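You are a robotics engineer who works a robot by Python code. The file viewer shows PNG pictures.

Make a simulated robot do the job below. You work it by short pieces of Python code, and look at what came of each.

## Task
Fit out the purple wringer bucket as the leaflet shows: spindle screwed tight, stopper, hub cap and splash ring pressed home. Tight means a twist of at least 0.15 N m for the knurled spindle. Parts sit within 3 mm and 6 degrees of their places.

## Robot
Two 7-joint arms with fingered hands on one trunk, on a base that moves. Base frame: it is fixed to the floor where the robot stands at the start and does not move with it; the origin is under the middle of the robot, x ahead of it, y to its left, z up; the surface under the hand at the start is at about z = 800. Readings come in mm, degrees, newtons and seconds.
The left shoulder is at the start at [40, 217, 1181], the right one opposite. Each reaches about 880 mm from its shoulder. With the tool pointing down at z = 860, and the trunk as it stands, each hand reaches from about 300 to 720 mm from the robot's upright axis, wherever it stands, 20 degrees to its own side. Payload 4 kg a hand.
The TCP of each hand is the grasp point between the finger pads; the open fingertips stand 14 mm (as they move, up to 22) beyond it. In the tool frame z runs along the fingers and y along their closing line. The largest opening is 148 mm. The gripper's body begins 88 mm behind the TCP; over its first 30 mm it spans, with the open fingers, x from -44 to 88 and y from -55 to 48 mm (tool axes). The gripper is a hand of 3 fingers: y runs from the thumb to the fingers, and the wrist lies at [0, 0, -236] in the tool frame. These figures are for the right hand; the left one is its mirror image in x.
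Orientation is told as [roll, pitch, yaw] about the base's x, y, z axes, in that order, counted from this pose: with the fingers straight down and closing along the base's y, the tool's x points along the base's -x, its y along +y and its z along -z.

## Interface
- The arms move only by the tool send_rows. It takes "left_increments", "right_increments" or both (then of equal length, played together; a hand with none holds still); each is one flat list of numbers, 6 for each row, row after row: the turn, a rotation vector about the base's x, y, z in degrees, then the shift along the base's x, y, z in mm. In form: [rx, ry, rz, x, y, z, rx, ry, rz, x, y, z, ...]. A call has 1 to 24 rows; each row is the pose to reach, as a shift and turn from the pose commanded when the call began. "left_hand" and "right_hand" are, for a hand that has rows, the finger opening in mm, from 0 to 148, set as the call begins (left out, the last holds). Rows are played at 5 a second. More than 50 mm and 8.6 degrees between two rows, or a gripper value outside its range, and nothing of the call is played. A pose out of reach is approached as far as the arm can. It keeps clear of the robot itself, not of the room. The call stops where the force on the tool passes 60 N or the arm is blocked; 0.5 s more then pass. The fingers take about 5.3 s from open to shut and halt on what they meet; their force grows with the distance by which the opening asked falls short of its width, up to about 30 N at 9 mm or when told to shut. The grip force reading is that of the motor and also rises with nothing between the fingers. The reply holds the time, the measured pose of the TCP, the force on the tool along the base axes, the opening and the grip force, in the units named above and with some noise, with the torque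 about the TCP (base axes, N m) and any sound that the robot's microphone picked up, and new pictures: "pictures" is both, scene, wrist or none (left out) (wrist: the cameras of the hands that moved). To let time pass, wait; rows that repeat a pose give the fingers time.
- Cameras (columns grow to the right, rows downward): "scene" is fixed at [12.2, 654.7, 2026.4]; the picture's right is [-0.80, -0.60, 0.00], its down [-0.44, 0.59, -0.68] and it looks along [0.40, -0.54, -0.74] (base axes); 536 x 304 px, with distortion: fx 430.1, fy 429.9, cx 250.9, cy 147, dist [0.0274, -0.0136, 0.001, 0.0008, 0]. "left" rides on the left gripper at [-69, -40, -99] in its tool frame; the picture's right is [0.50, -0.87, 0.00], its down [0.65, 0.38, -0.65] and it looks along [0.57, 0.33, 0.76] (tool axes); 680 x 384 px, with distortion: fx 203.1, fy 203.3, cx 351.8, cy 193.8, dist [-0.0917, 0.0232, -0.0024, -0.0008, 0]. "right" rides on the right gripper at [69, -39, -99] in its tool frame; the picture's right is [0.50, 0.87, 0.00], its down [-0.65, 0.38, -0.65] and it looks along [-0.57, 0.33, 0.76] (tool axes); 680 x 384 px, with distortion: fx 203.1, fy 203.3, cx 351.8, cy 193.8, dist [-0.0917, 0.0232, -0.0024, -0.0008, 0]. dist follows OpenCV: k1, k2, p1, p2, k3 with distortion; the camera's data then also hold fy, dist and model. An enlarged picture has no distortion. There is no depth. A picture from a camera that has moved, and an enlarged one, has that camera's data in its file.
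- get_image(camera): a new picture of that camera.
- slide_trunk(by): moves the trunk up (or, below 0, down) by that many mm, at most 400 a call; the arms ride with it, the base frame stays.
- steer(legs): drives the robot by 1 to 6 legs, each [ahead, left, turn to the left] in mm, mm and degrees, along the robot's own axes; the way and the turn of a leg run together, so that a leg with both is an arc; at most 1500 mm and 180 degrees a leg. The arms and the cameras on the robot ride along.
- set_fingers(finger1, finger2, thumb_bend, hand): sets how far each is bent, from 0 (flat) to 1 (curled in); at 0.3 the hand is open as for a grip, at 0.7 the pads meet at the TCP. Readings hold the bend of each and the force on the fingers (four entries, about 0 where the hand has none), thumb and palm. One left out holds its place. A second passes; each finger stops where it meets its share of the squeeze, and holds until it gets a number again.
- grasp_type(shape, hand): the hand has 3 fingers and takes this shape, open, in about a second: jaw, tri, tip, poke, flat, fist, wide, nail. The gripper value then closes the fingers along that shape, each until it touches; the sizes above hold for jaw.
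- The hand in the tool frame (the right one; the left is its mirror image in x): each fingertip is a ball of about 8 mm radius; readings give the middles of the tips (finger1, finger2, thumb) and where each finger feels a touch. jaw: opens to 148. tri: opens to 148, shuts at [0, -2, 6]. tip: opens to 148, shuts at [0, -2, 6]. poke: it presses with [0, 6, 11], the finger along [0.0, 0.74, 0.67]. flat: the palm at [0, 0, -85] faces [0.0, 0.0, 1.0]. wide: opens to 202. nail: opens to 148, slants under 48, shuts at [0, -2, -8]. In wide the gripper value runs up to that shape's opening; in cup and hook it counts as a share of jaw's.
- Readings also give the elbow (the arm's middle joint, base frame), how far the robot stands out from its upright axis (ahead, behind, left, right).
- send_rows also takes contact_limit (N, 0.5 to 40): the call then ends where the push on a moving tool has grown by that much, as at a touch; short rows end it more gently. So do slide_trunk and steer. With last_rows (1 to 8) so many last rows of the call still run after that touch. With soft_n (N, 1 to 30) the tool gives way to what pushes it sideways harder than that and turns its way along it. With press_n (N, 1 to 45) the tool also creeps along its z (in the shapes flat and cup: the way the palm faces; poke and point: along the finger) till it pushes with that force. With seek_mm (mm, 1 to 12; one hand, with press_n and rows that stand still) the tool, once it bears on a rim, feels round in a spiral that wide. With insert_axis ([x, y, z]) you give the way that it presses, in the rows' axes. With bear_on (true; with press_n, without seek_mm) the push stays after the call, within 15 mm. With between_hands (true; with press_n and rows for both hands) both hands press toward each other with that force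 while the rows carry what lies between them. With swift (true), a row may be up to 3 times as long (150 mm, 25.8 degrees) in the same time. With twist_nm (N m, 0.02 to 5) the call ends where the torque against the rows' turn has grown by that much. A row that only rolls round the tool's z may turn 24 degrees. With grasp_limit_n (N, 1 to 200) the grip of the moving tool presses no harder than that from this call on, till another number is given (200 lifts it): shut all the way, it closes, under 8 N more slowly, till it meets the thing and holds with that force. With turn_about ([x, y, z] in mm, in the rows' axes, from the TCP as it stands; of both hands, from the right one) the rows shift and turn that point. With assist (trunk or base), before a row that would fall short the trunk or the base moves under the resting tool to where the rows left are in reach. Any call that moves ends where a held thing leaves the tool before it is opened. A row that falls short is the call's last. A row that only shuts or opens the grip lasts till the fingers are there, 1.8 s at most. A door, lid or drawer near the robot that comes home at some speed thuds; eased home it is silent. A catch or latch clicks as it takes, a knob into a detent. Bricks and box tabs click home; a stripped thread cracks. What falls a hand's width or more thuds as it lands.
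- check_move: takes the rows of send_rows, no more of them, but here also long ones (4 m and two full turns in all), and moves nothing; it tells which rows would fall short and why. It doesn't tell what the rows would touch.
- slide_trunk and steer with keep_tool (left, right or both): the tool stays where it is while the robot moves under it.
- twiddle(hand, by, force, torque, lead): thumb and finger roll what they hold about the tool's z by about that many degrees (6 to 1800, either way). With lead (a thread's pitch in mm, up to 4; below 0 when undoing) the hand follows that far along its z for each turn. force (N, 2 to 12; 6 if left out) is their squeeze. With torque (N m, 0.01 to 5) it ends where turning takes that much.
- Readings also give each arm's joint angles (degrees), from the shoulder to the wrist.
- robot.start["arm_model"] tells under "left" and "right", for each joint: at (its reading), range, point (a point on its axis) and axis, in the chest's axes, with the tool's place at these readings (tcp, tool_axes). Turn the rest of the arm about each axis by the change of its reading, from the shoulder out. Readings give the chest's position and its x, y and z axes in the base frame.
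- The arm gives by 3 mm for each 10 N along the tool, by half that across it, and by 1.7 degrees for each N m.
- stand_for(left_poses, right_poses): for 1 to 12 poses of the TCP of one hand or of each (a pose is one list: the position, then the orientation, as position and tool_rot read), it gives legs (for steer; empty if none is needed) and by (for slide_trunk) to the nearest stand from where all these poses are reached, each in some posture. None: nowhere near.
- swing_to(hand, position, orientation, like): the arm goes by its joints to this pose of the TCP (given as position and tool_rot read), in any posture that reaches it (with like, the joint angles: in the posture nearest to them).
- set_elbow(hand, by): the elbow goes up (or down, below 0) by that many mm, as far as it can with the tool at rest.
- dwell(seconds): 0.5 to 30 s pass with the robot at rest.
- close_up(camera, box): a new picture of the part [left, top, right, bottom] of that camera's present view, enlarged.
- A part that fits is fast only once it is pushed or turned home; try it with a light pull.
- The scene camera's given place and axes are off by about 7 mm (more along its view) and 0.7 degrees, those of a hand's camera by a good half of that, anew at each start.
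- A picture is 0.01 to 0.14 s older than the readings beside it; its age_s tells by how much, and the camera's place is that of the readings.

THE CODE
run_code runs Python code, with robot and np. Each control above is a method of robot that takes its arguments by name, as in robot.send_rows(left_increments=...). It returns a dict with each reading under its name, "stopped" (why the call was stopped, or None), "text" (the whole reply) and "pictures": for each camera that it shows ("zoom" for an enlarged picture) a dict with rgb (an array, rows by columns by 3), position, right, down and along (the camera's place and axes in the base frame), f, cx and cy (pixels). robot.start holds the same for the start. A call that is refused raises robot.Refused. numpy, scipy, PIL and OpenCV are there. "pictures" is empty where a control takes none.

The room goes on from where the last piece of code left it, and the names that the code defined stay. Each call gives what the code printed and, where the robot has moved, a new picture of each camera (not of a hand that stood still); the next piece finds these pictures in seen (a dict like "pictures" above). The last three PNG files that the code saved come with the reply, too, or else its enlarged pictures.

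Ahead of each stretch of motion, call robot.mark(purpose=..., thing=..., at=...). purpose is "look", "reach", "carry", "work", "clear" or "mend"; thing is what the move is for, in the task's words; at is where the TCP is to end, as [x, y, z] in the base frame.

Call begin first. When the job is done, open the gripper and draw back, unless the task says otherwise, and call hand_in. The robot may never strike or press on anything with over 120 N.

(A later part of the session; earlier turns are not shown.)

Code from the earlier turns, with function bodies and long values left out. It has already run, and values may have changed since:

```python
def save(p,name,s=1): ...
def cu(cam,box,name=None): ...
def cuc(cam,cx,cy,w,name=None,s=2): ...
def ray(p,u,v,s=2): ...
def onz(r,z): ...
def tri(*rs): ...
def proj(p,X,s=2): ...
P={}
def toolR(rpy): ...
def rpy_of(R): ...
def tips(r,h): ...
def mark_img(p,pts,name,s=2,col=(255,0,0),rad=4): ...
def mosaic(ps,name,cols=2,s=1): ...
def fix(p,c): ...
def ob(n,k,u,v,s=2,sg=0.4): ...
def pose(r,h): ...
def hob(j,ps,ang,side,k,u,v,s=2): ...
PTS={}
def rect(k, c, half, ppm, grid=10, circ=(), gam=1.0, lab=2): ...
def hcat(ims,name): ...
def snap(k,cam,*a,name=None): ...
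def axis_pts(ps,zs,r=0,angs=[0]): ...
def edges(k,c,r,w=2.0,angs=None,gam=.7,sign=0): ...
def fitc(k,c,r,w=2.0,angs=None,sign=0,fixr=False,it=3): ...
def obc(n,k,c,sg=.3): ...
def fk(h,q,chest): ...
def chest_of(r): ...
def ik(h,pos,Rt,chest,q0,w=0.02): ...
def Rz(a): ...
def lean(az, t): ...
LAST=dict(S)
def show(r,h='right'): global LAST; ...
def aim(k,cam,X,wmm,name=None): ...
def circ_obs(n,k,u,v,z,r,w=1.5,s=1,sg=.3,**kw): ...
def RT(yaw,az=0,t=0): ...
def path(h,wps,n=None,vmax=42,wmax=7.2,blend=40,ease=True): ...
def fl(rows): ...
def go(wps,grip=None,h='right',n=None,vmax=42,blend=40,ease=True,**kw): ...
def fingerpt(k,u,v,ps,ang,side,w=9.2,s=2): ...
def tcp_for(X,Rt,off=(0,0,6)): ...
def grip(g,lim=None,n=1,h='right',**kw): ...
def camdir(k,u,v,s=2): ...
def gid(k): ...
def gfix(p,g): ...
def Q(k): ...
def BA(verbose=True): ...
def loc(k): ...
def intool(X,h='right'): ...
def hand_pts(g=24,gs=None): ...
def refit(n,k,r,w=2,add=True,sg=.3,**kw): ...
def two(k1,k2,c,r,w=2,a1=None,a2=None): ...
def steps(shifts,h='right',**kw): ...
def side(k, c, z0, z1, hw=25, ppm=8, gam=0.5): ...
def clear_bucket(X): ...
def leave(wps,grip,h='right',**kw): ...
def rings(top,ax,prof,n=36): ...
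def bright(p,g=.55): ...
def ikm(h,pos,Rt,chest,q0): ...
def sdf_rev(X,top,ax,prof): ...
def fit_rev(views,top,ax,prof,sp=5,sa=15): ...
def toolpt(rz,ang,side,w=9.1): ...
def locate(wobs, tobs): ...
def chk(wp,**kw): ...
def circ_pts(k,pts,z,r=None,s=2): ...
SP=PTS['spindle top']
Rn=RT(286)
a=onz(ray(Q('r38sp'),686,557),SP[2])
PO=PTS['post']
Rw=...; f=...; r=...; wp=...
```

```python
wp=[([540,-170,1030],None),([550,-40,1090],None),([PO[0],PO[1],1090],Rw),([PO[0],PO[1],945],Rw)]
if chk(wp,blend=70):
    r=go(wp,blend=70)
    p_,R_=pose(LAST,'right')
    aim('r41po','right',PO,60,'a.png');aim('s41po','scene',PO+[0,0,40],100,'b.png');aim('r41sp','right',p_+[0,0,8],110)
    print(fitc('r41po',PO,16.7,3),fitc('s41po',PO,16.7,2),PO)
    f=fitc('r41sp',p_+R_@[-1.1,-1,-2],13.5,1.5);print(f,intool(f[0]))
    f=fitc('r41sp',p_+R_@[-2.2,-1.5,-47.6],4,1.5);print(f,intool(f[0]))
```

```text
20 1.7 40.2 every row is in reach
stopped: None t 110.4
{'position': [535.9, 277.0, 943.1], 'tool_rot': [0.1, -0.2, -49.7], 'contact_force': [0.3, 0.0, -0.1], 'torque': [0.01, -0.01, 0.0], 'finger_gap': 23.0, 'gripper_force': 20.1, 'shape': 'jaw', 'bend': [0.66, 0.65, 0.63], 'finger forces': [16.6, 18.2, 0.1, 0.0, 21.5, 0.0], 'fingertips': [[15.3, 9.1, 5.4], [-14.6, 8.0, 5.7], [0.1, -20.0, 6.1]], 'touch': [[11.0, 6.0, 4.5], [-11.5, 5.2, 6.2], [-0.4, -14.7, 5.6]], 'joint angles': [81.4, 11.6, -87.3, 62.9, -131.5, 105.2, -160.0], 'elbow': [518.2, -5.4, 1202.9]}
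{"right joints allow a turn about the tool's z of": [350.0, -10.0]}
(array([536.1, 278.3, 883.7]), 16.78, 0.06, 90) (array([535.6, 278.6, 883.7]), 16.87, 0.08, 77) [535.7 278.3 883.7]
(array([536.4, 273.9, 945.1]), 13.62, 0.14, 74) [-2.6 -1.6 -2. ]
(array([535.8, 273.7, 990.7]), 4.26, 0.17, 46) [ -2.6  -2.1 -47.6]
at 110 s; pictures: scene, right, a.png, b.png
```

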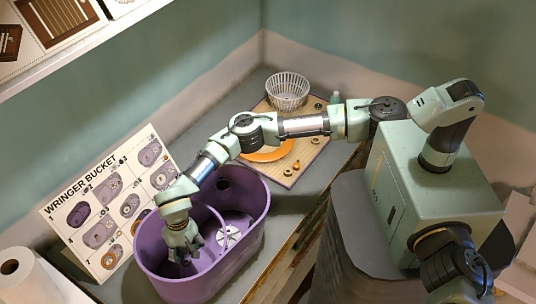

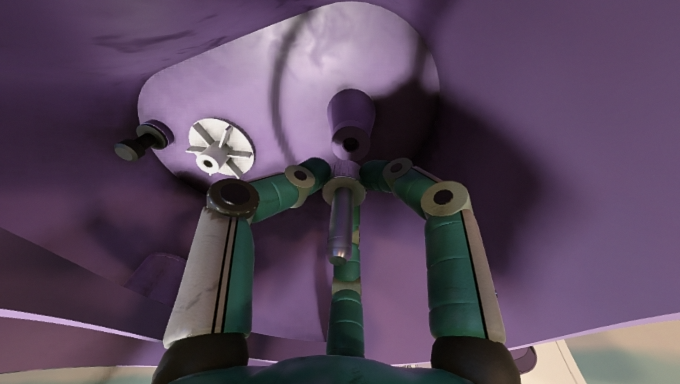

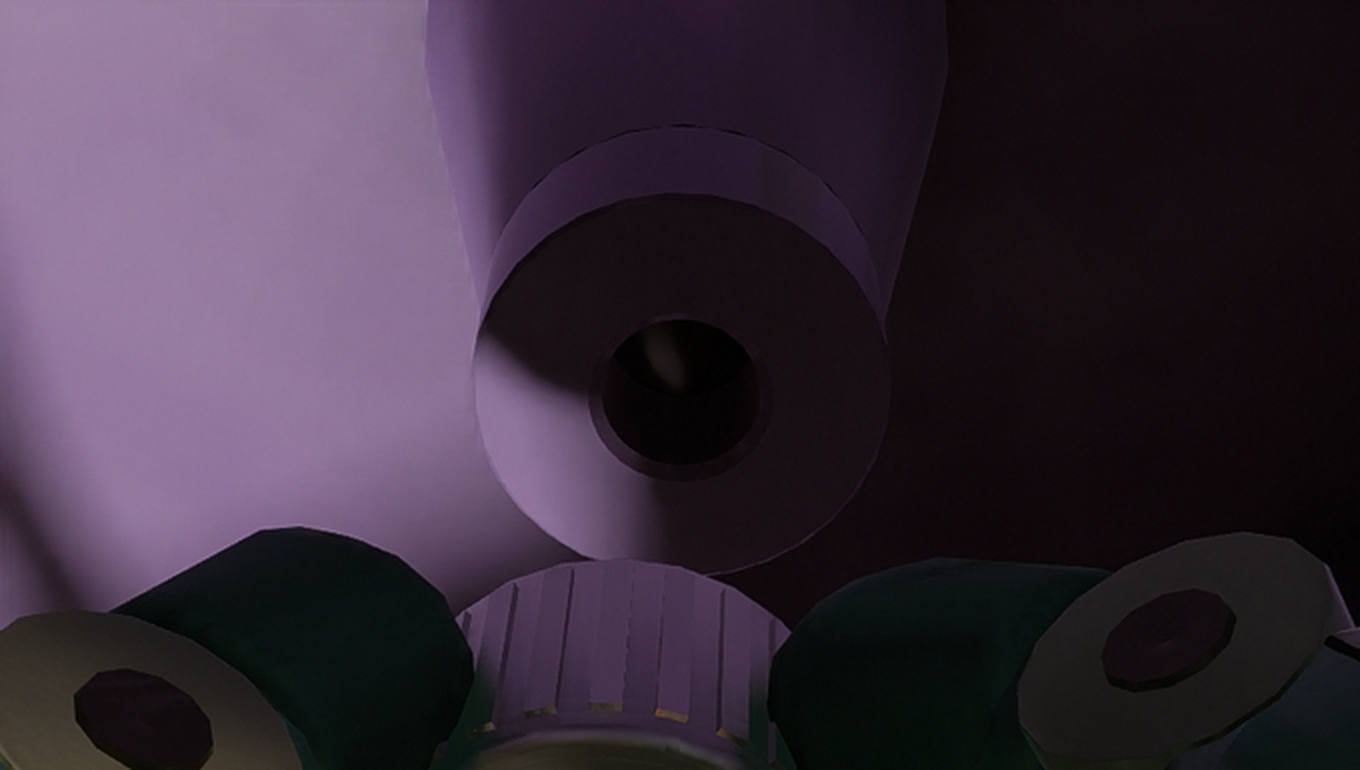

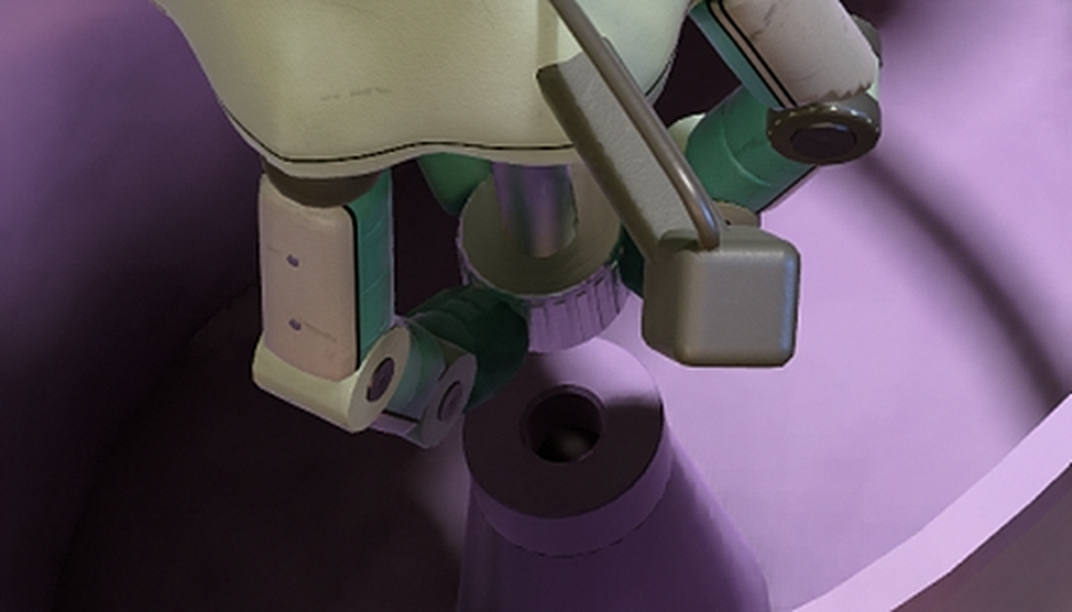

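```python
SPP=[(0,4),(2.5,6),(45.6,6),(45.6,13.4),(46.2,14),(63.6,14),(63.6,6),(74,6),(76,4.5)]
c=two('r41sp','s41po',p_+R_@[-2.6,-1.6,-2],13.5,1.2,None,range(40,200,3))
f=fitc('r41sp',p_+R_@[-4,-3,-47.6],4,1.5);print(f,intool(f[0]))
mark_img(bright(Q('r41sp')),rings(f[0],f[0]-c,SPP),'a.png',rad=1);mark_img(bright(Q('s41po')),rings(f[0],f[0]-c,SPP),'b.png',rad=1)
mark_img(bright(Q('s40sp')),rings(np.array([512.5,-232.2,941.6])+[-2.2,0,0],[-.2,-1.3,45.6],SPP),'c.png',rad=1)
```

```text
[535.2 274.3 946.6] [0.1 0.1] (13.4, 0.14, 71) (13.56, 0.1, 50) tool [-1.6 -2.3 -3.5]
(array([537.4, 271.9, 990.7]), 4.2, 0.07, 89) [ -5.   -2.1 -47.6]
at 110 s; pictures: a.png, b.png, c.png
```

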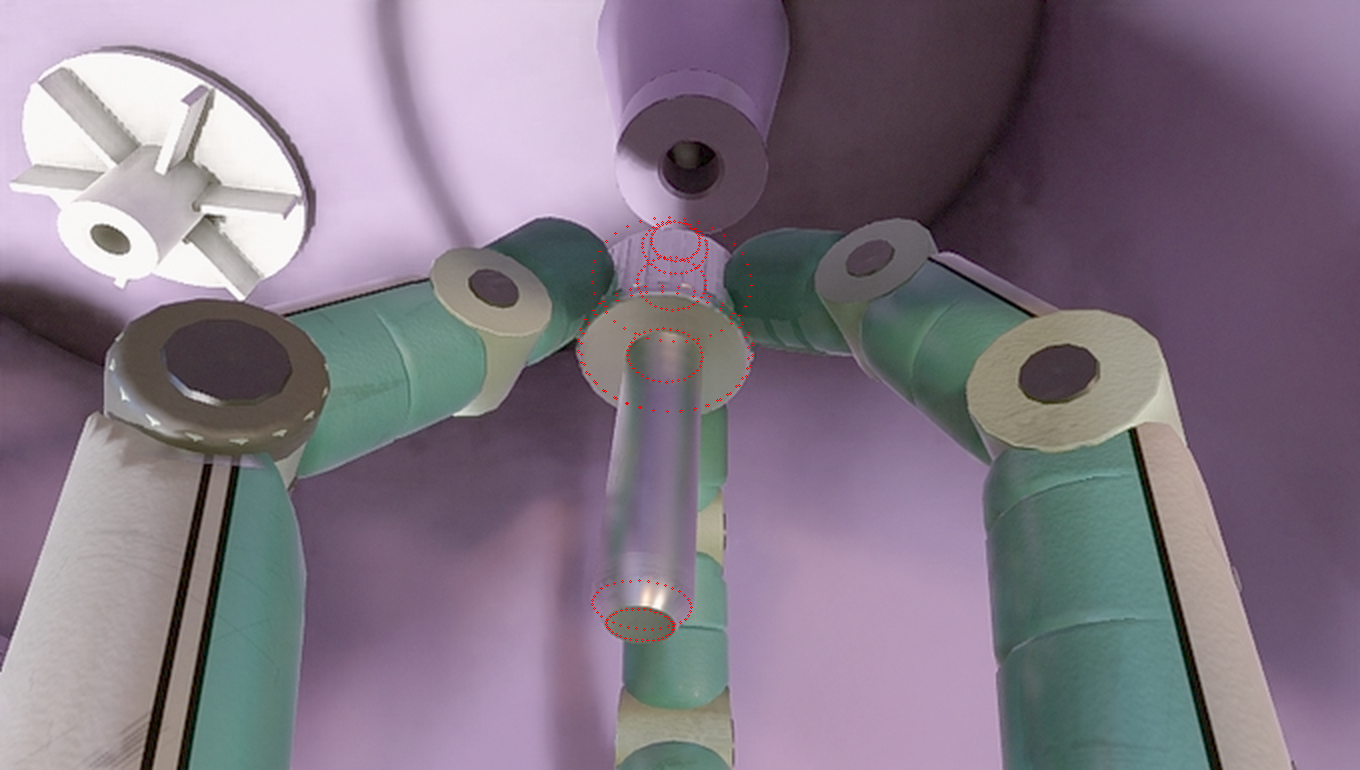

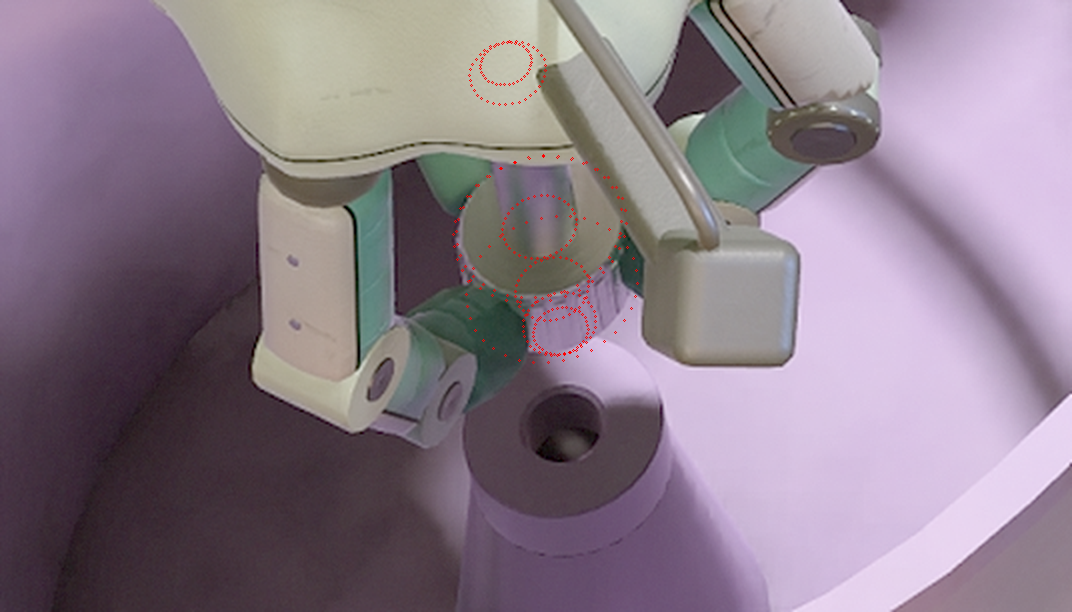

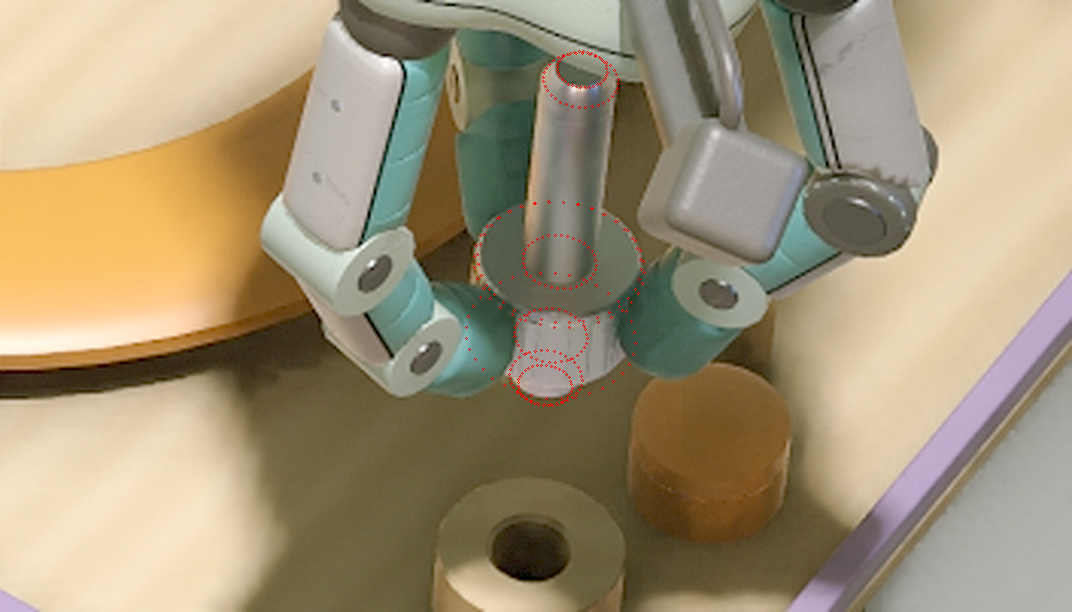

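```python
r=steps([[.5,1.6,-6],[1,3.2,-16],[1,3.2,-26],[1,3.2,-32]]+[[1,3.2,-z] for z in (35,38,41,44,47,50)],contact_limit=4)
p_,R_=pose(LAST,'right')
aim('s42po','scene',PO+[0,0,20],100);aim('r42sp','right',p_+[0,0,8],110)
save(bright(P['r42sp']),'a.png',2);save(bright(P['s42po']),'b.png',2)
c=two('r42sp','s42po',p_+R_@[-1.6,-2.3,-3.5],13.5,1.5,None,range(40,200,3))
f=fitc('r42sp',p_+R_@[-3,-3,-49],4,1.8);print(f,intool(f[0]))
```

```text
stopped: stopped in row 9 (right hand): the force on the tool changed by as much as was asked; the commanded pose now lies on the row's line, as far along as the tool got t 113.2
{'position': [535.9, 281.5, 906.4], 'tool_rot': [0.0, -0.3, -49.7], 'contact_force': [-0.3, -0.9, -0.1], 'torque': [-0.03, -0.02, -0.02], 'finger_gap': 22.2, 'gripper_force': 19.3, 'shape': 'jaw', 'bend': [0.65, 0.65, 0.63], 'finger forces': [16.5, 18.5, 0.0, 0.0, 23.0, 0.0], 'fingertips': [[15.2, 7.5, 5.3], [-14.5, 8.1, 4.8], [0.1, -20.0, 6.1]], 'touch': [[11.1, 4.9, 4.5], [-10.8, 4.7, 6.1], [-0.3, -15.9, 5.7]], 'joint angles': [77.5, 9.7, -86.1, 58.2, -133.7, 102.5, -161.3], 'elbow': [507.5, -0.0, 1173.9]}
{"right joints allow a turn about the tool's z of": [340.0, -10.0], 'stopped in row 9 (right hand)': "the force on the tool changed by as much as was asked; the commanded pose now lies on the row's line, as far along as the tool got"}
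[539.5 277.3 903. ] [0.1 0.1] (14.04, 0.1, 64) (13.35, 0.11, 37) tool [-5.6  0.   3.5]
(array([535.2, 276.9, 955.4]), 4.07, 0.23, 67) [ -3.3  -3.5 -49. ]
at 113 s; pictures: scene, right, a.png, b.png
```

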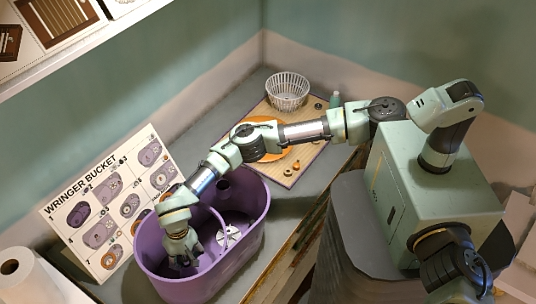

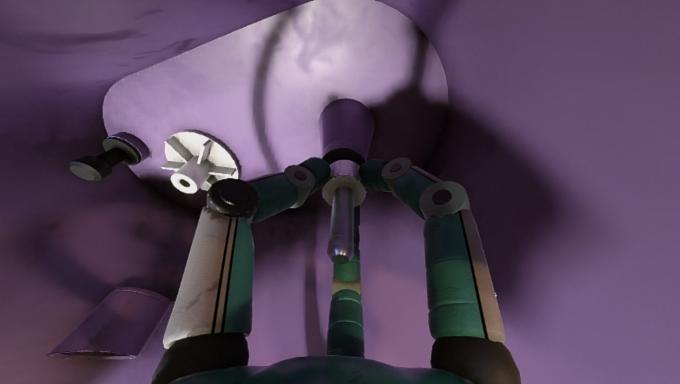

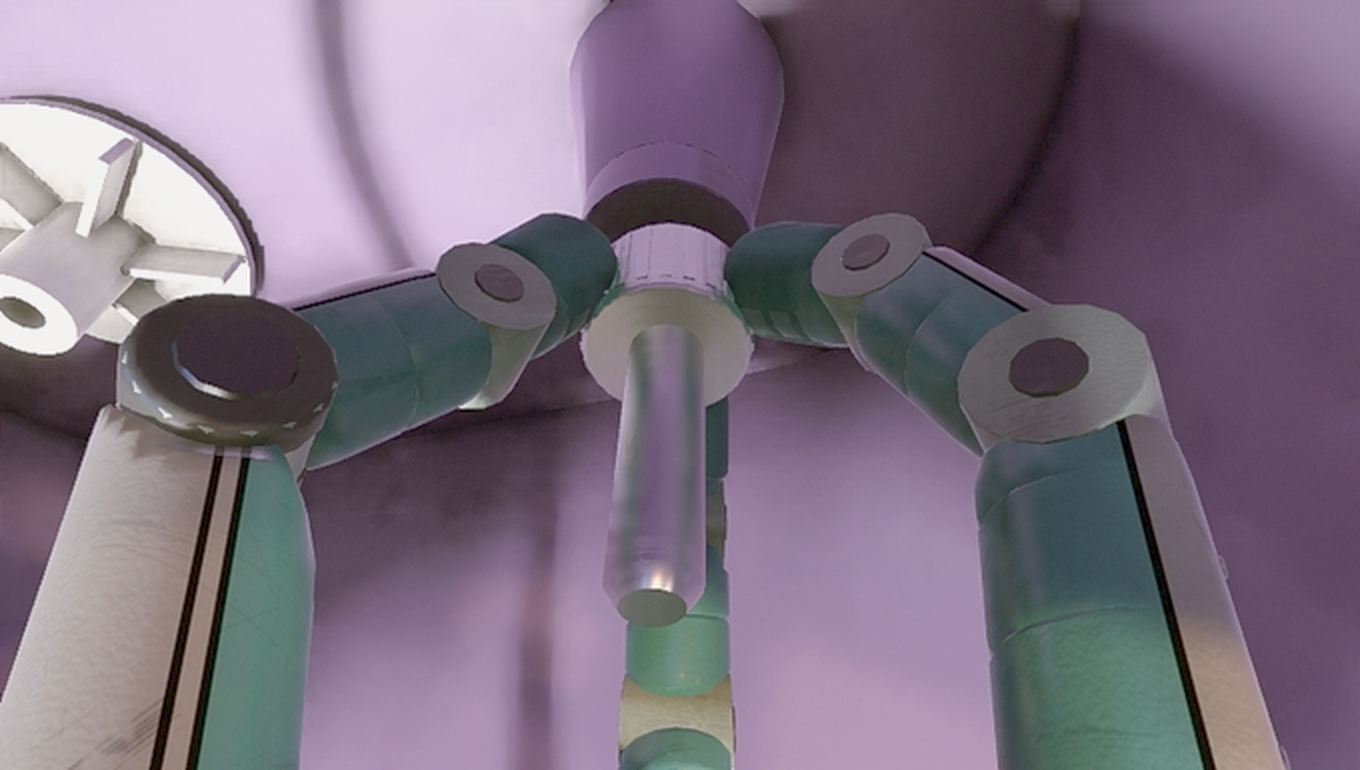

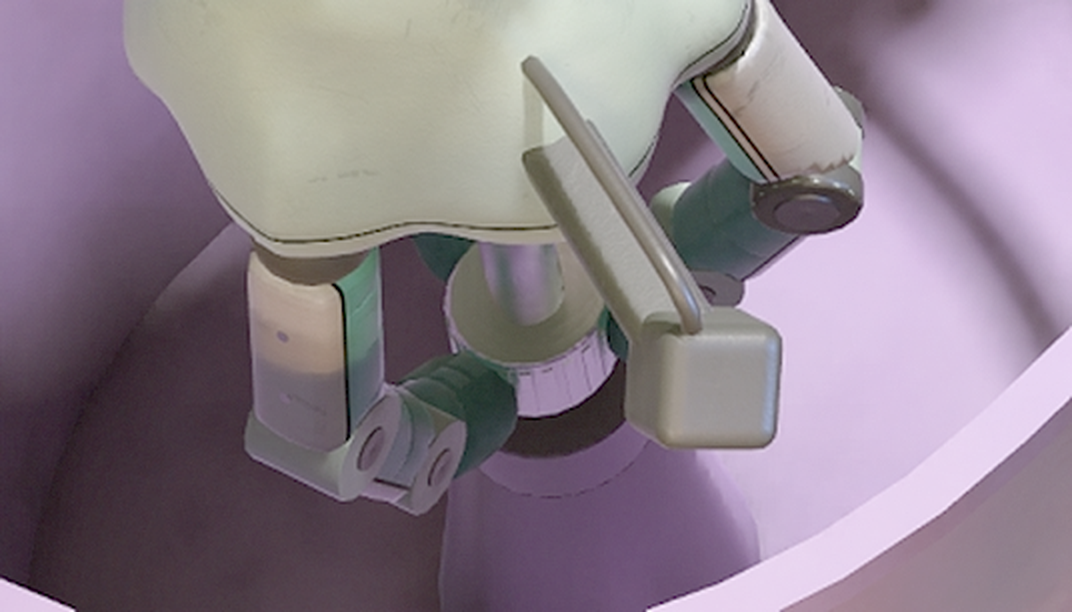

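```python
robot.mark(purpose='work',thing='spindle',at=[float(PO[0]),float(PO[1]),897])
def knurl_z(k,z0,angs=range(40,200,3)):
    f=fitc(k,[PO[0],PO[1],z0],13.5,2,angs);o=Q(k)['position'];d=f[0]-o
    t=((PO[:2]-o[:2])@d[:2])/(d[:2]@d[:2]);X=o+t*d;print('knurl top',X,f[1:]);return X
knurl_z('s42po',909.5)
r=steps([[0,0,-8.5*i,0,0,0] for i in range(0,16)],press_n=5,twist_nm=0.2,turn_about=[-0.8,-2.3,0],grasp_limit_n=12)
p_,R_=pose(LAST,'right')
aim('s43po','scene',PO+[0,0,20],100);aim('r43sp','right',p_+[0,0,8],110)
save(bright(P['r43sp']),'a.png',2);save(bright(P['s43po']),'b.png',2);knurl_z('s43po',908)
```

```text
knurl top [536.4 279.3 909.6] (13.33, 0.16, 52)
stopped: None t 116.9
{'position': [536.4, 275.9, 903.2], 'tool_rot': [0.1, -0.2, -177.2], 'contact_force': [-2.0, -1.6, 3.0], 'torque': [0.0, -0.01, 0.01], 'finger_gap': 23.3, 'gripper_force': 12.0, 'shape': 'jaw', 'bend': [0.65, 0.65, 0.63], 'finger forces': [9.8, 11.6, 0.0, 0.0, 13.1, 0.0], 'fingertips': [[16.0, 8.3, 6.3], [-14.9, 9.2, 5.9], [0.1, -20.0, 6.1]], 'touch': [[11.1, 4.3, 6.1], [-11.2, 6.3, 6.5], [-1.0, -15.1, 5.6]], 'joint angles': [70.8, 9.2, -71.9, 59.1, -150.8, 112.8, -41.2], 'elbow': [501.5, -3.6, 1139.7]}
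{"right joints allow a turn about the tool's z of": [220.0, -140.0]}
knurl top [535.4 277.8 909.4] (14.29, 0.18, 44)
at 117 s; pictures: scene, right, a.png, b.png
```

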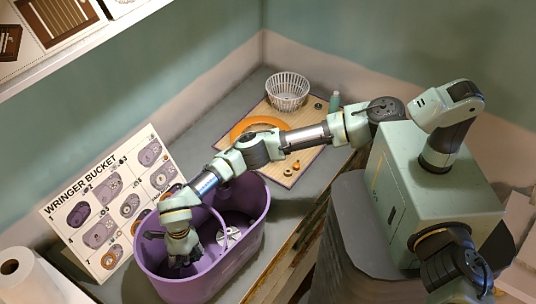

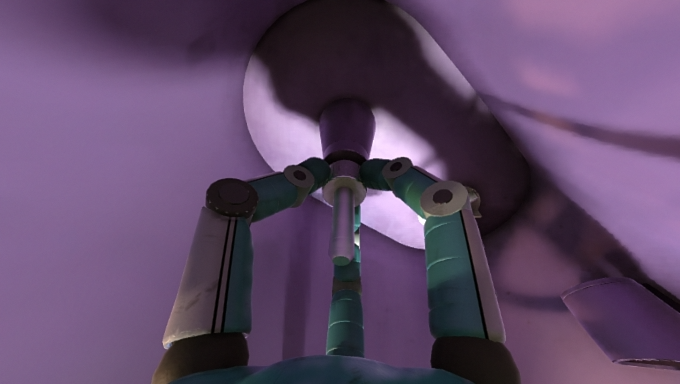

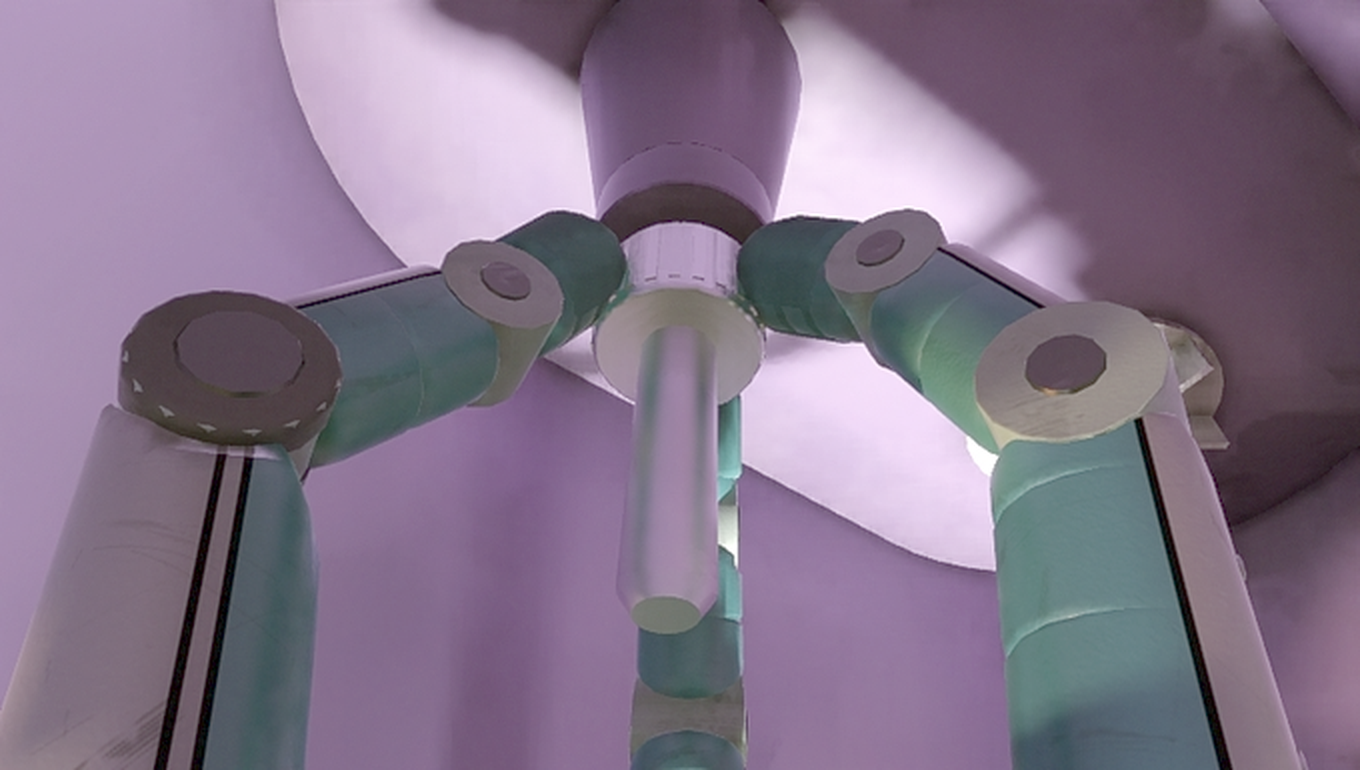

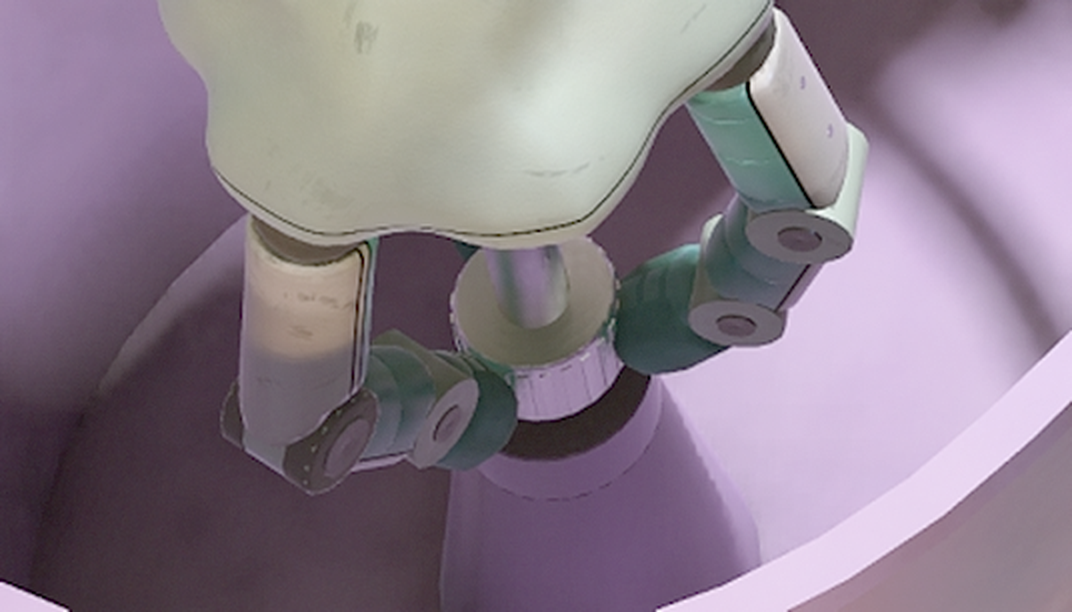

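```python
def look(n):
    p_,R_=pose(LAST,'right')
    aim('s%dpo'%n,'scene',PO+[0,0,20],100);aim('r%dsp'%n,'right',p_+[0,0,8],110)
    mosaic([bright(P['r%dsp'%n]),bright(P['s%dpo'%n])],'a.png')
    aim('s%da'%n,'scene',PTS['a4'],60)
    print('rim',fitc('s%dpo'%n,PO-[0,0,0],16.8,1.5,range(120,185,2),fixr=True))
    return knurl_z('s%dpo'%n,p_[2]+4.5)
try:
    r=steps([[0,0,-a,-.5,-.4,0] for a in (8,22,40,60,80,100,120,140,160,178,192,200)],press_n=5,twist_nm=0.2,turn_about=[-1.2,1.8,0])
except robot.Refused as e:
    print(e);r=steps([[0,0,-8.4*i,-.5,-.4,0] for i in range(1,25)],press_n=5,twist_nm=0.2,turn_about=[-1.2,1.8,0])
look(44)
```

```text
stopped: None t 119.8
{'position': [535.9, 280.6, 901.5], 'tool_rot': [0.3, -0.1, -17.4], 'contact_force': [3.3, 1.3, 3.7], 'torque': [0.0, 0.02, 0.06], 'finger_gap': 24.0, 'gripper_force': 11.9, 'shape': 'jaw', 'bend': [0.65, 0.65, 0.63], 'finger forces': [9.2, 12.0, 0.1, 0.1, 13.6, 0.1], 'fingertips': [[14.7, 8.2, 4.7], [-15.8, 8.0, 6.3], [-0.6, -21.2, 5.9]], 'touch': [[10.8, 4.9, 5.0], [-12.1, 4.7, 5.5], [-0.1, -15.8, 5.8]], 'joint angles': [66.2, 6.8, -60.8, 58.8, -165.2, 120.3, 151.9], 'elbow': [485.8, -2.7, 1117.0]}
{"right joints allow a turn about the tool's z of": [20.0, -340.0]}
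tile 700 400
rim (array([535.8, 278.9, 883.7]), 16.8, 0.23, 24)
knurl top [535.9 278.5 908.2] (14.23, 0.16, 41)
at 120 s; pictures: scene, right, a.png
```

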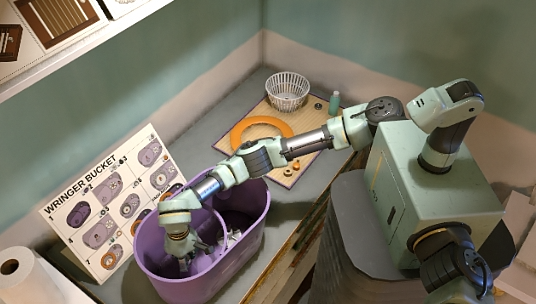

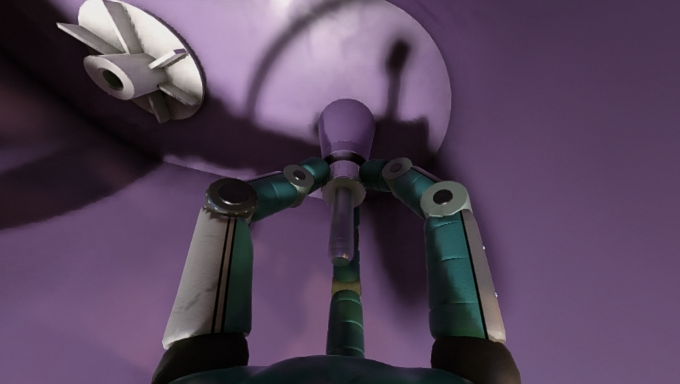

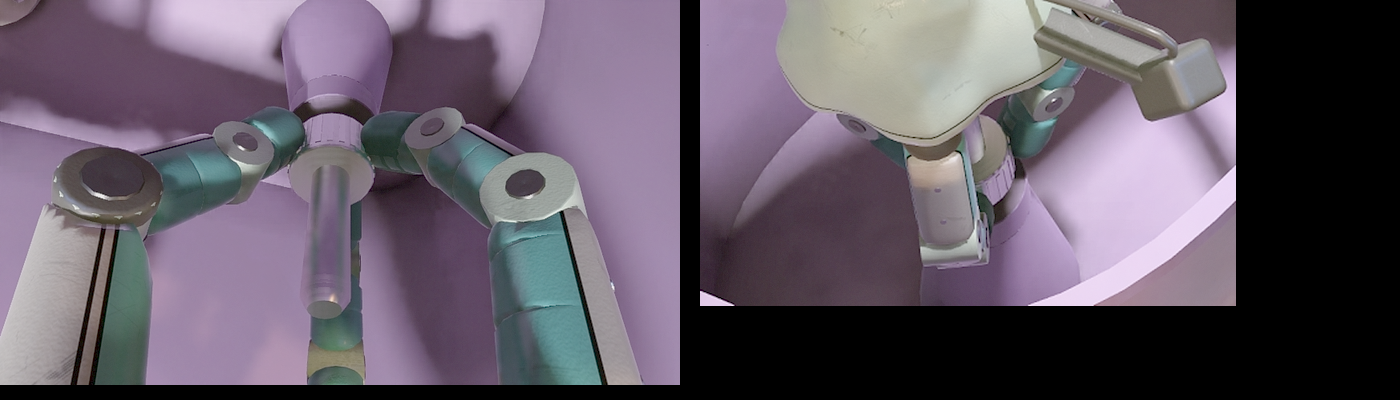

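```python
r=steps([[.5,.2,1],[.8,.3,2],[.8,.3,3],[.8,.3,3.6],[.8,.3,3.6],[.8,.3,3.6],[.8,.3,3.6]])
look(45)
```

```text
stopped: None t 121.3
{'position': [535.9, 280.5, 902.0], 'tool_rot': [0.0, -0.1, -17.5], 'contact_force': [2.6, 1.6, -3.6], 'mean force': [2.32, 0.95, -2.72], 'torque': [0.02, -0.02, -0.03], 'finger_gap': 23.9, 'gripper_force': 12.7, 'shape': 'jaw', 'bend': [0.65, 0.65, 0.63], 'finger forces': [8.4, 11.5, 0.0, 0.1, 12.7, 0.0], 'fingertips': [[14.9, 9.8, 5.7], [-15.8, 8.0, 6.3], [-0.6, -21.2, 5.9]], 'touch': [[11.1, 5.3, 6.1], [-12.2, 5.0, 6.3], [-0.2, -15.6, 5.9]], 'joint angles': [68.6, 8.0, -66.5, 58.9, -157.9, 116.6, 155.7], 'elbow': [489.9, -1.7, 1130.5]}
{'left_mean force': [-0.27, -0.26, 0.02], "right joints allow a turn about the tool's z of": [20.0, -340.0]}
tile 700 400
rim (array([535.4, 278.1, 883.7]), 16.8, 0.22, 26)
knurl top [535.2 277.6 911.9] (15.39, 0.3, 41)
at 121 s; pictures: scene, a.png
```

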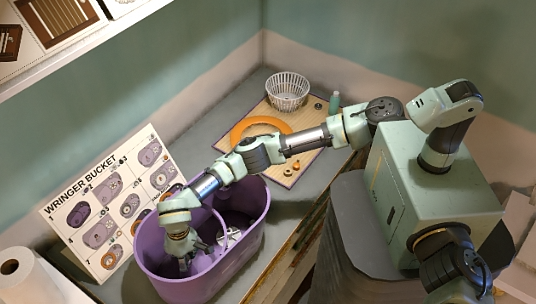

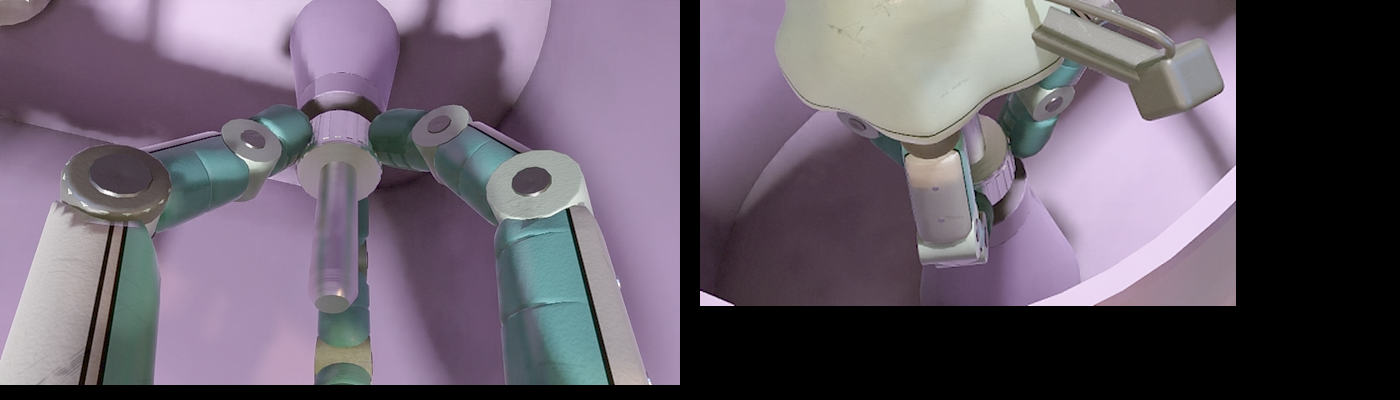

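```python
def ramp(total,vm=23):
    n=int(np.ceil(abs(total)/vm))+1;w=np.ones(n);w[0]=w[-1]=.5
    return np.cumsum(w)/w.sum()*total
r=steps([[0]*6,[0,0,4,1.2,-2.5,-1.3]]+[[0,0,4+a,1.2,-2.5,-1.3] for a in ramp(316)],right_hand=37)
p_,R_=pose(LAST,'right')
look(46)
f=fitc('r46sp',[PO[0],PO[1],907],13.4,2);print(f,intool(f[0]))
f=fitc('r46sp',[f[0][0],f[0][1],952.6],4,2);print(f,intool(f[0]))
```

```text
stopped: None t 126.1
{'position': [538.2, 278.5, 900.8], 'tool_rot': [0.2, -0.2, -57.0], 'contact_force': [0.7, -0.1, 0.1], 'torque': [-0.02, -0.02, -0.04], 'finger_gap': 37.6, 'gripper_force': 0.1, 'shape': 'jaw', 'bend': [0.6, 0.6, 0.6], 'finger forces': [0.0, 0.1, 0.1, 0.0, 0.0, 0.0], 'fingertips': [[22.9, 12.6, 6.3], [-22.8, 12.8, 5.3], [1.0, -25.6, 5.8]], 'joint angles': [87.3, 8.9, -109.8, 59.2, -106.5, 84.3, -145.6], 'elbow': [508.6, 5.8, 1225.5]}
{"right joints allow a turn about the tool's z of": [340.0, -20.0]}
tile 700 400
rim (array([535.9, 278.9, 883.7]), 16.8, 0.15, 27)
knurl top [536.3 279.2 906.1] (12.92, 0.29, 42)
(array([535.7, 278.5, 907. ]), 13.09, 0.12, 78) [ 1.3 -2.1 -6.2]
(array([535.2, 279.3, 952.6]), 4.92, 0.27, 69) [  2.1  -1.9 -51.8]
at 126 s; pictures: scene, right, a.png
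```

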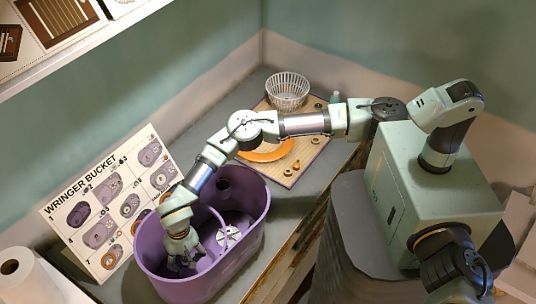

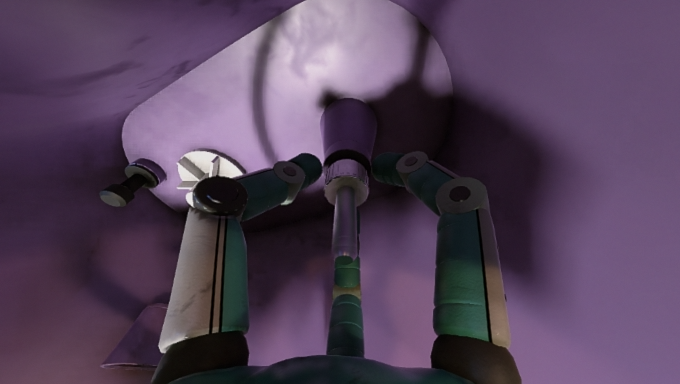

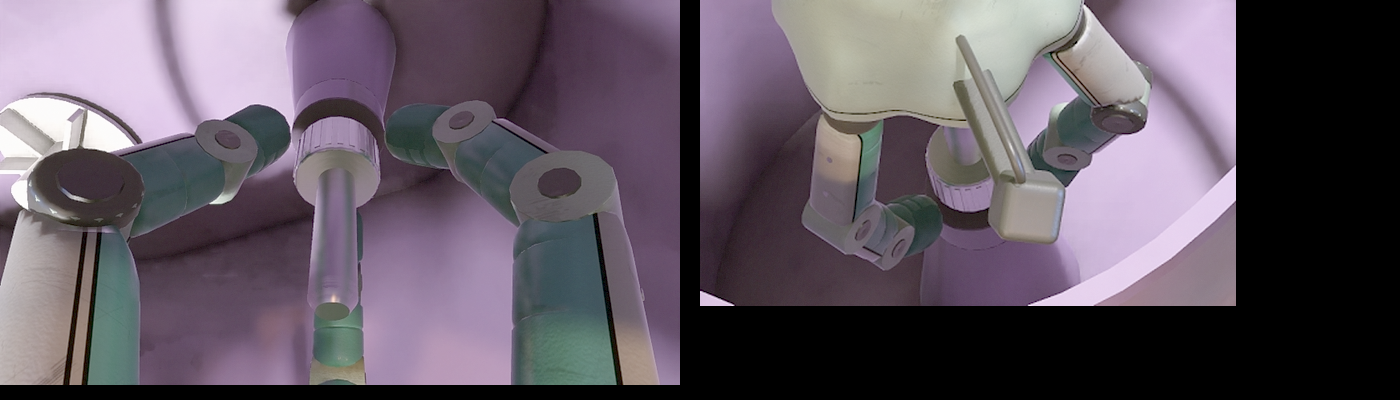

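```python
def stroke(total=320,tw=0.17):
    F=np.array(LAST['right_mean force']);s=np.clip(F[:2]*.25,-1,1)
    return steps([[0,0,-a,s[0],s[1],0] for a in [4]+list(4+ramp(total-4,20))]+[[0,0,-total,s[0],s[1],0]]*2,press_n=3,twist_nm=tw)
r=steps([[-1.3,0,3.5]]*6,right_hand=0,grasp_limit_n=12)
r=stroke()
look(47)
```

```text
stopped: None t 127.4
{'position': [534.9, 278.7, 904.6], 'tool_rot': [0.2, -0.3, -57.1], 'contact_force': [-0.3, -0.5, -0.5], 'mean force': [-0.23, -0.18, 0.09], 'torque': [-0.03, 0.02, 0.04], 'finger_gap': 24.0, 'gripper_force': 9.1, 'shape': 'jaw', 'bend': [0.64, 0.64, 0.64], 'finger forces': [7.8, 6.7, 0.0, 0.0, 8.0, 0.0], 'fingertips': [[15.6, 9.6, 4.8], [-16.8, 9.9, 5.7], [0.1, -18.1, 7.0]], 'touch': [[12.3, 7.4, 4.8], [-11.5, 6.8, 4.8], [0.2, -12.7, 5.5]], 'joint angles': [87.6, 9.0, -109.8, 59.8, -106.5, 84.5, -145.1], 'elbow': [511.1, 8.1, 1225.3]}
{'left_mean force': [-0.35, 0.26, -0.26], "right joints allow a turn about the tool's z of": [340.0, -20.0]}
stopped: None t 131.7
{'position': [535.6, 278.0, 902.1], 'tool_rot': [0.0, 0.0, -17.6], 'contact_force': [0.0, -1.1, 3.4], 'mean force': [-0.25, -0.73, 3.46], 'torque': [-0.02, 0.02, 0.02], 'finger_gap': 23.5, 'gripper_force': 12.1, 'shape': 'jaw', 'bend': [0.65, 0.64, 0.64], 'finger forces': [10.9, 10.6, 0.1, 0.0, 12.7, 0.0], 'fingertips': [[15.6, 9.6, 4.8], [-16.2, 9.2, 5.1], [0.1, -18.1, 7.0]], 'touch': [[10.5, 6.8, 5.8], [-11.7, 6.0, 5.1], [0.1, -12.4, 6.5]], 'joint angles': [75.0, 10.0, -81.6, 59.0, -139.0, 105.3, 164.9], 'elbow': [508.3, -5.7, 1159.9]}
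{'left_mean force': [0.63, 0.18, 0.09], "right joints allow a turn about the tool's z of": [20.0, -340.0]}
tile 700 400
rim (array([535.4, 279.1, 883.7]), 16.8, 0.06, 22)
knurl top [535.7 278.2 907.4] (14.51, 0.25, 39)
at 132 s; pictures: scene, right, a.png
```

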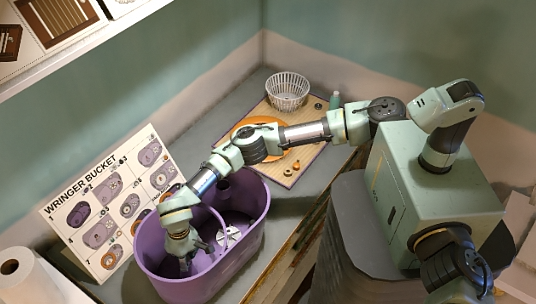

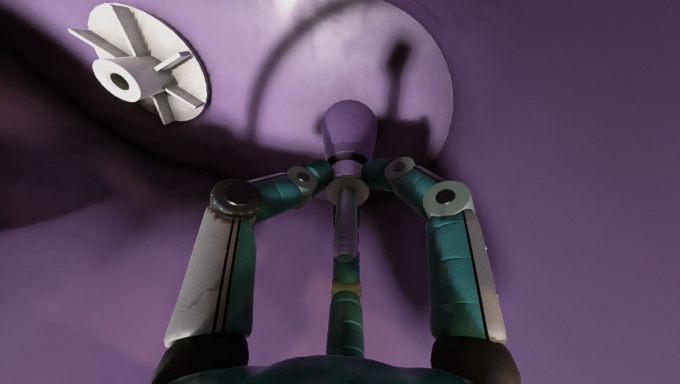

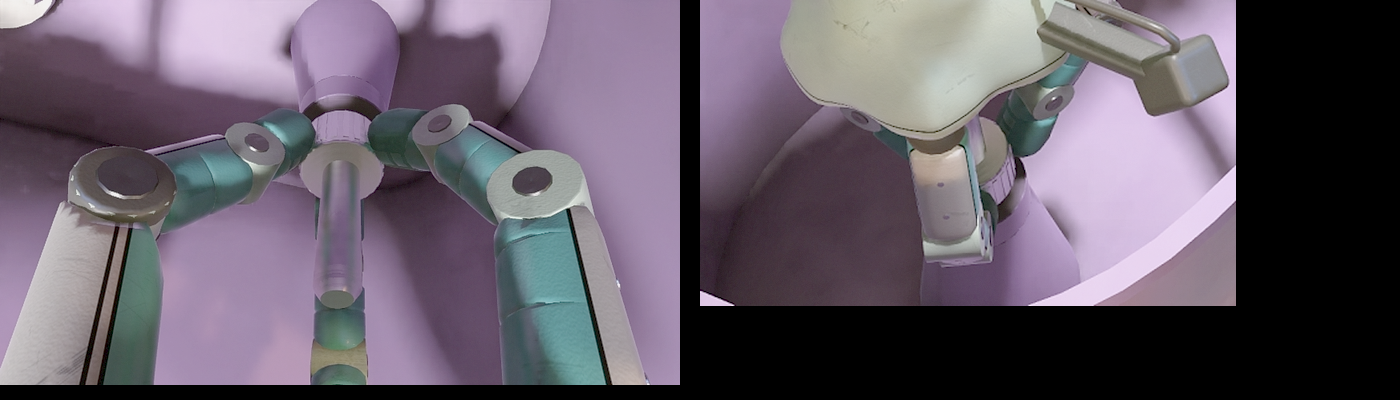

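```python
def back(total=320):
    return steps([[0]*6,[0,0,4,0,0,1.0]]+[[0,0,4+a,0,0,1.0] for a in ramp(total-4)],right_hand=36)
ims=[]
for i in range(2):
    r=back()
    aim('sx','scene',PO+[0,0,20],60);ims.append(bright(P['sx']))
    r=grip(0,12,n=2)
    if np.abs(r['right_mean force']).max()>3: break
    r=stroke()
    if r['stopped']: break
look(48);mosaic(ims,'b.png')
```

```text
stopped: None t 136.5
{'position': [535.6, 278.5, 902.6], 'tool_rot': [0.2, -0.1, -57.4], 'contact_force': [-0.1, -0.5, -0.7], 'torque': [0.0, 0.01, 0.03], 'finger_gap': 36.1, 'gripper_force': 0.0, 'shape': 'jaw', 'bend': [0.61, 0.61, 0.6], 'finger forces': [0.0, 0.1, 0.0, 0.0, 0.1, 0.1], 'fingertips': [[22.7, 13.6, 5.1], [-23.3, 13.4, 4.6], [0.1, -25.9, 6.0]], 'joint angles': [89.0, 8.2, -113.5, 59.3, -102.1, 81.8, -144.5], 'elbow': [509.1, 10.6, 1236.2]}
{"right joints allow a turn about the tool's z of": [340.0, -20.0]}
stopped: None t 137.9
{'position': [535.2, 278.4, 903.3], 'tool_rot': [0.2, -0.2, -57.4], 'contact_force': [-1.2, 0.4, 0.4], 'mean force': [-0.36, 0.0, -0.03], 'torque': [-0.01, 0.03, -0.01], 'finger_gap': 23.0, 'gripper_force': 12.1, 'shape': 'jaw', 'bend': [0.65, 0.64, 0.64], 'finger forces': [10.3, 9.7, 0.0, 0.0, 11.0, 0.1], 'fingertips': [[15.5, 8.8, 4.8], [-17.3, 10.1, 5.4], [0.2, -18.2, 6.5]], 'touch': [[10.9, 6.8, 5.0], [-12.9, 7.2, 4.9], [0.0, -12.9, 6.1]], 'joint angles': [88.9, 8.1, -113.5, 59.3, -102.1, 81.9, -144.5], 'elbow': [512.3, 11.8, 1234.0]}
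{'left_mean force': [0.11, 0.12, -0.13], "right joints allow a turn about the tool's z of": [340.0, -20.0]}
stopped: None t 142.4
{'position': [534.7, 278.0, 899.7], 'tool_rot': [0.0, -0.1, -17.5], 'contact_force': [-0.1, -1.5, 4.6], 'mean force': [-0.77, -1.35, 2.96], 'torque': [-0.07, -0.01, 0.04], 'finger_gap': 23.2, 'gripper_force': 12.2, 'shape': 'jaw', 'bend': [0.65, 0.64, 0.64], 'finger forces': [10.4, 11.2, 0.0, 0.0, 13.2, 0.0], 'fingertips': [[15.1, 8.8, 5.6], [-17.3, 9.0, 5.2], [0.2, -18.2, 6.5]], 'touch': [[11.0, 6.5, 5.5], [-13.0, 6.7, 4.6], [-0.1, -13.3, 6.3]], 'joint angles': [78.6, 10.1, -90.4, 58.8, -128.6, 98.6, 168.9], 'elbow': [508.4, -4.4, 1181.5]}
{'left_mean force': [0.01, 0.17, -0.11], "right joints allow a turn about the tool's z of": [20.0, -340.0]}
stopped: None t 147.3
{'position': [534.9, 277.7, 899.4], 'tool_rot': [-0.1, 0.0, -57.4], 'contact_force': [-0.6, 0.9, -0.1], 'torque': [0.02, 0.0, 0.01], 'finger_gap': 35.4, 'gripper_force': 0.1, 'shape': 'jaw', 'bend': [0.61, 0.6, 0.6], 'finger forces': [0.1, 0.0, 0.0, 0.0, 0.1, 0.0], 'fingertips': [[21.8, 12.5, 5.9], [-22.4, 12.3, 6.2], [-0.1, -26.8, 5.4]], 'joint angles': [89.5, 7.9, -115.4, 59.2, -99.6, 80.1, -144.4], 'elbow': [507.7, 10.7, 1235.7]}
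{"right joints allow a turn about the tool's z of": [340.0, -20.0]}
stopped: None t 148.7
{'position': [535.1, 277.8, 899.3], 'tool_rot': [-0.1, 0.2, -57.5], 'contact_force': [0.4, -0.3, -0.4], 'mean force': [-0.36, -0.35, 0.04], 'torque': [-0.01, -0.01, 0.04], 'finger_gap': 22.6, 'gripper_force': 8.2, 'shape': 'jaw', 'bend': [0.64, 0.64, 0.64], 'finger forces': [6.9, 8.0, 0.0, 0.1, 7.8, 0.0], 'fingertips': [[16.6, 10.3, 4.7], [-17.1, 10.0, 5.8], [0.0, -17.9, 5.6]], 'touch': [[11.0, 7.5, 5.9], [-12.1, 7.6, 5.5], [0.7, -12.4, 5.6]], 'joint angles': [89.4, 7.9, -115.4, 59.1, -99.5, 80.1, -144.4], 'elbow': [509.0, 12.6, 1237.8]}
{'left_mean force': [-0.07, 0.06, -0.01], "right joints allow a turn about the tool's z of": [340.0, -20.0]}
stopped: None t 153.0
{'position': [534.8, 278.4, 895.8], 'tool_rot': [0.1, 0.0, -17.7], 'contact_force': [-0.4, -0.3, 3.8], 'mean force': [0.33, -0.43, 3.0], 'torque': [-0.02, -0.05, 0.05], 'finger_gap': 22.1, 'gripper_force': 12.2, 'shape': 'jaw', 'bend': [0.65, 0.64, 0.64], 'finger forces': [10.3, 12.1, 0.0, 0.0, 11.7, 0.0], 'fingertips': [[16.6, 10.3, 4.7], [-16.5, 8.6, 5.9], [0.0, -17.9, 5.6]], 'touch': [[10.4, 7.0, 4.9], [-13.1, 7.0, 7.0], [0.1, -13.6, 5.9]], 'joint angles': [80.6, 10.1, -95.4, 58.9, -122.9, 94.5, 171.2], 'elbow': [513.4, -0.9, 1187.9]}
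{'left_mean force': [0.21, -0.18, 0.2], "right joints allow a turn about the tool's z of": [20.0, -340.0]}
tile 700 400
rim (array([535.2, 277.2, 883.7]), 16.8, 0.2, 24)
knurl top [536.  278.7 902.1] (13.94, 0.2, 34)
tile 600 400
at 153 s; pictures: scene, right, a.png, b.png
```

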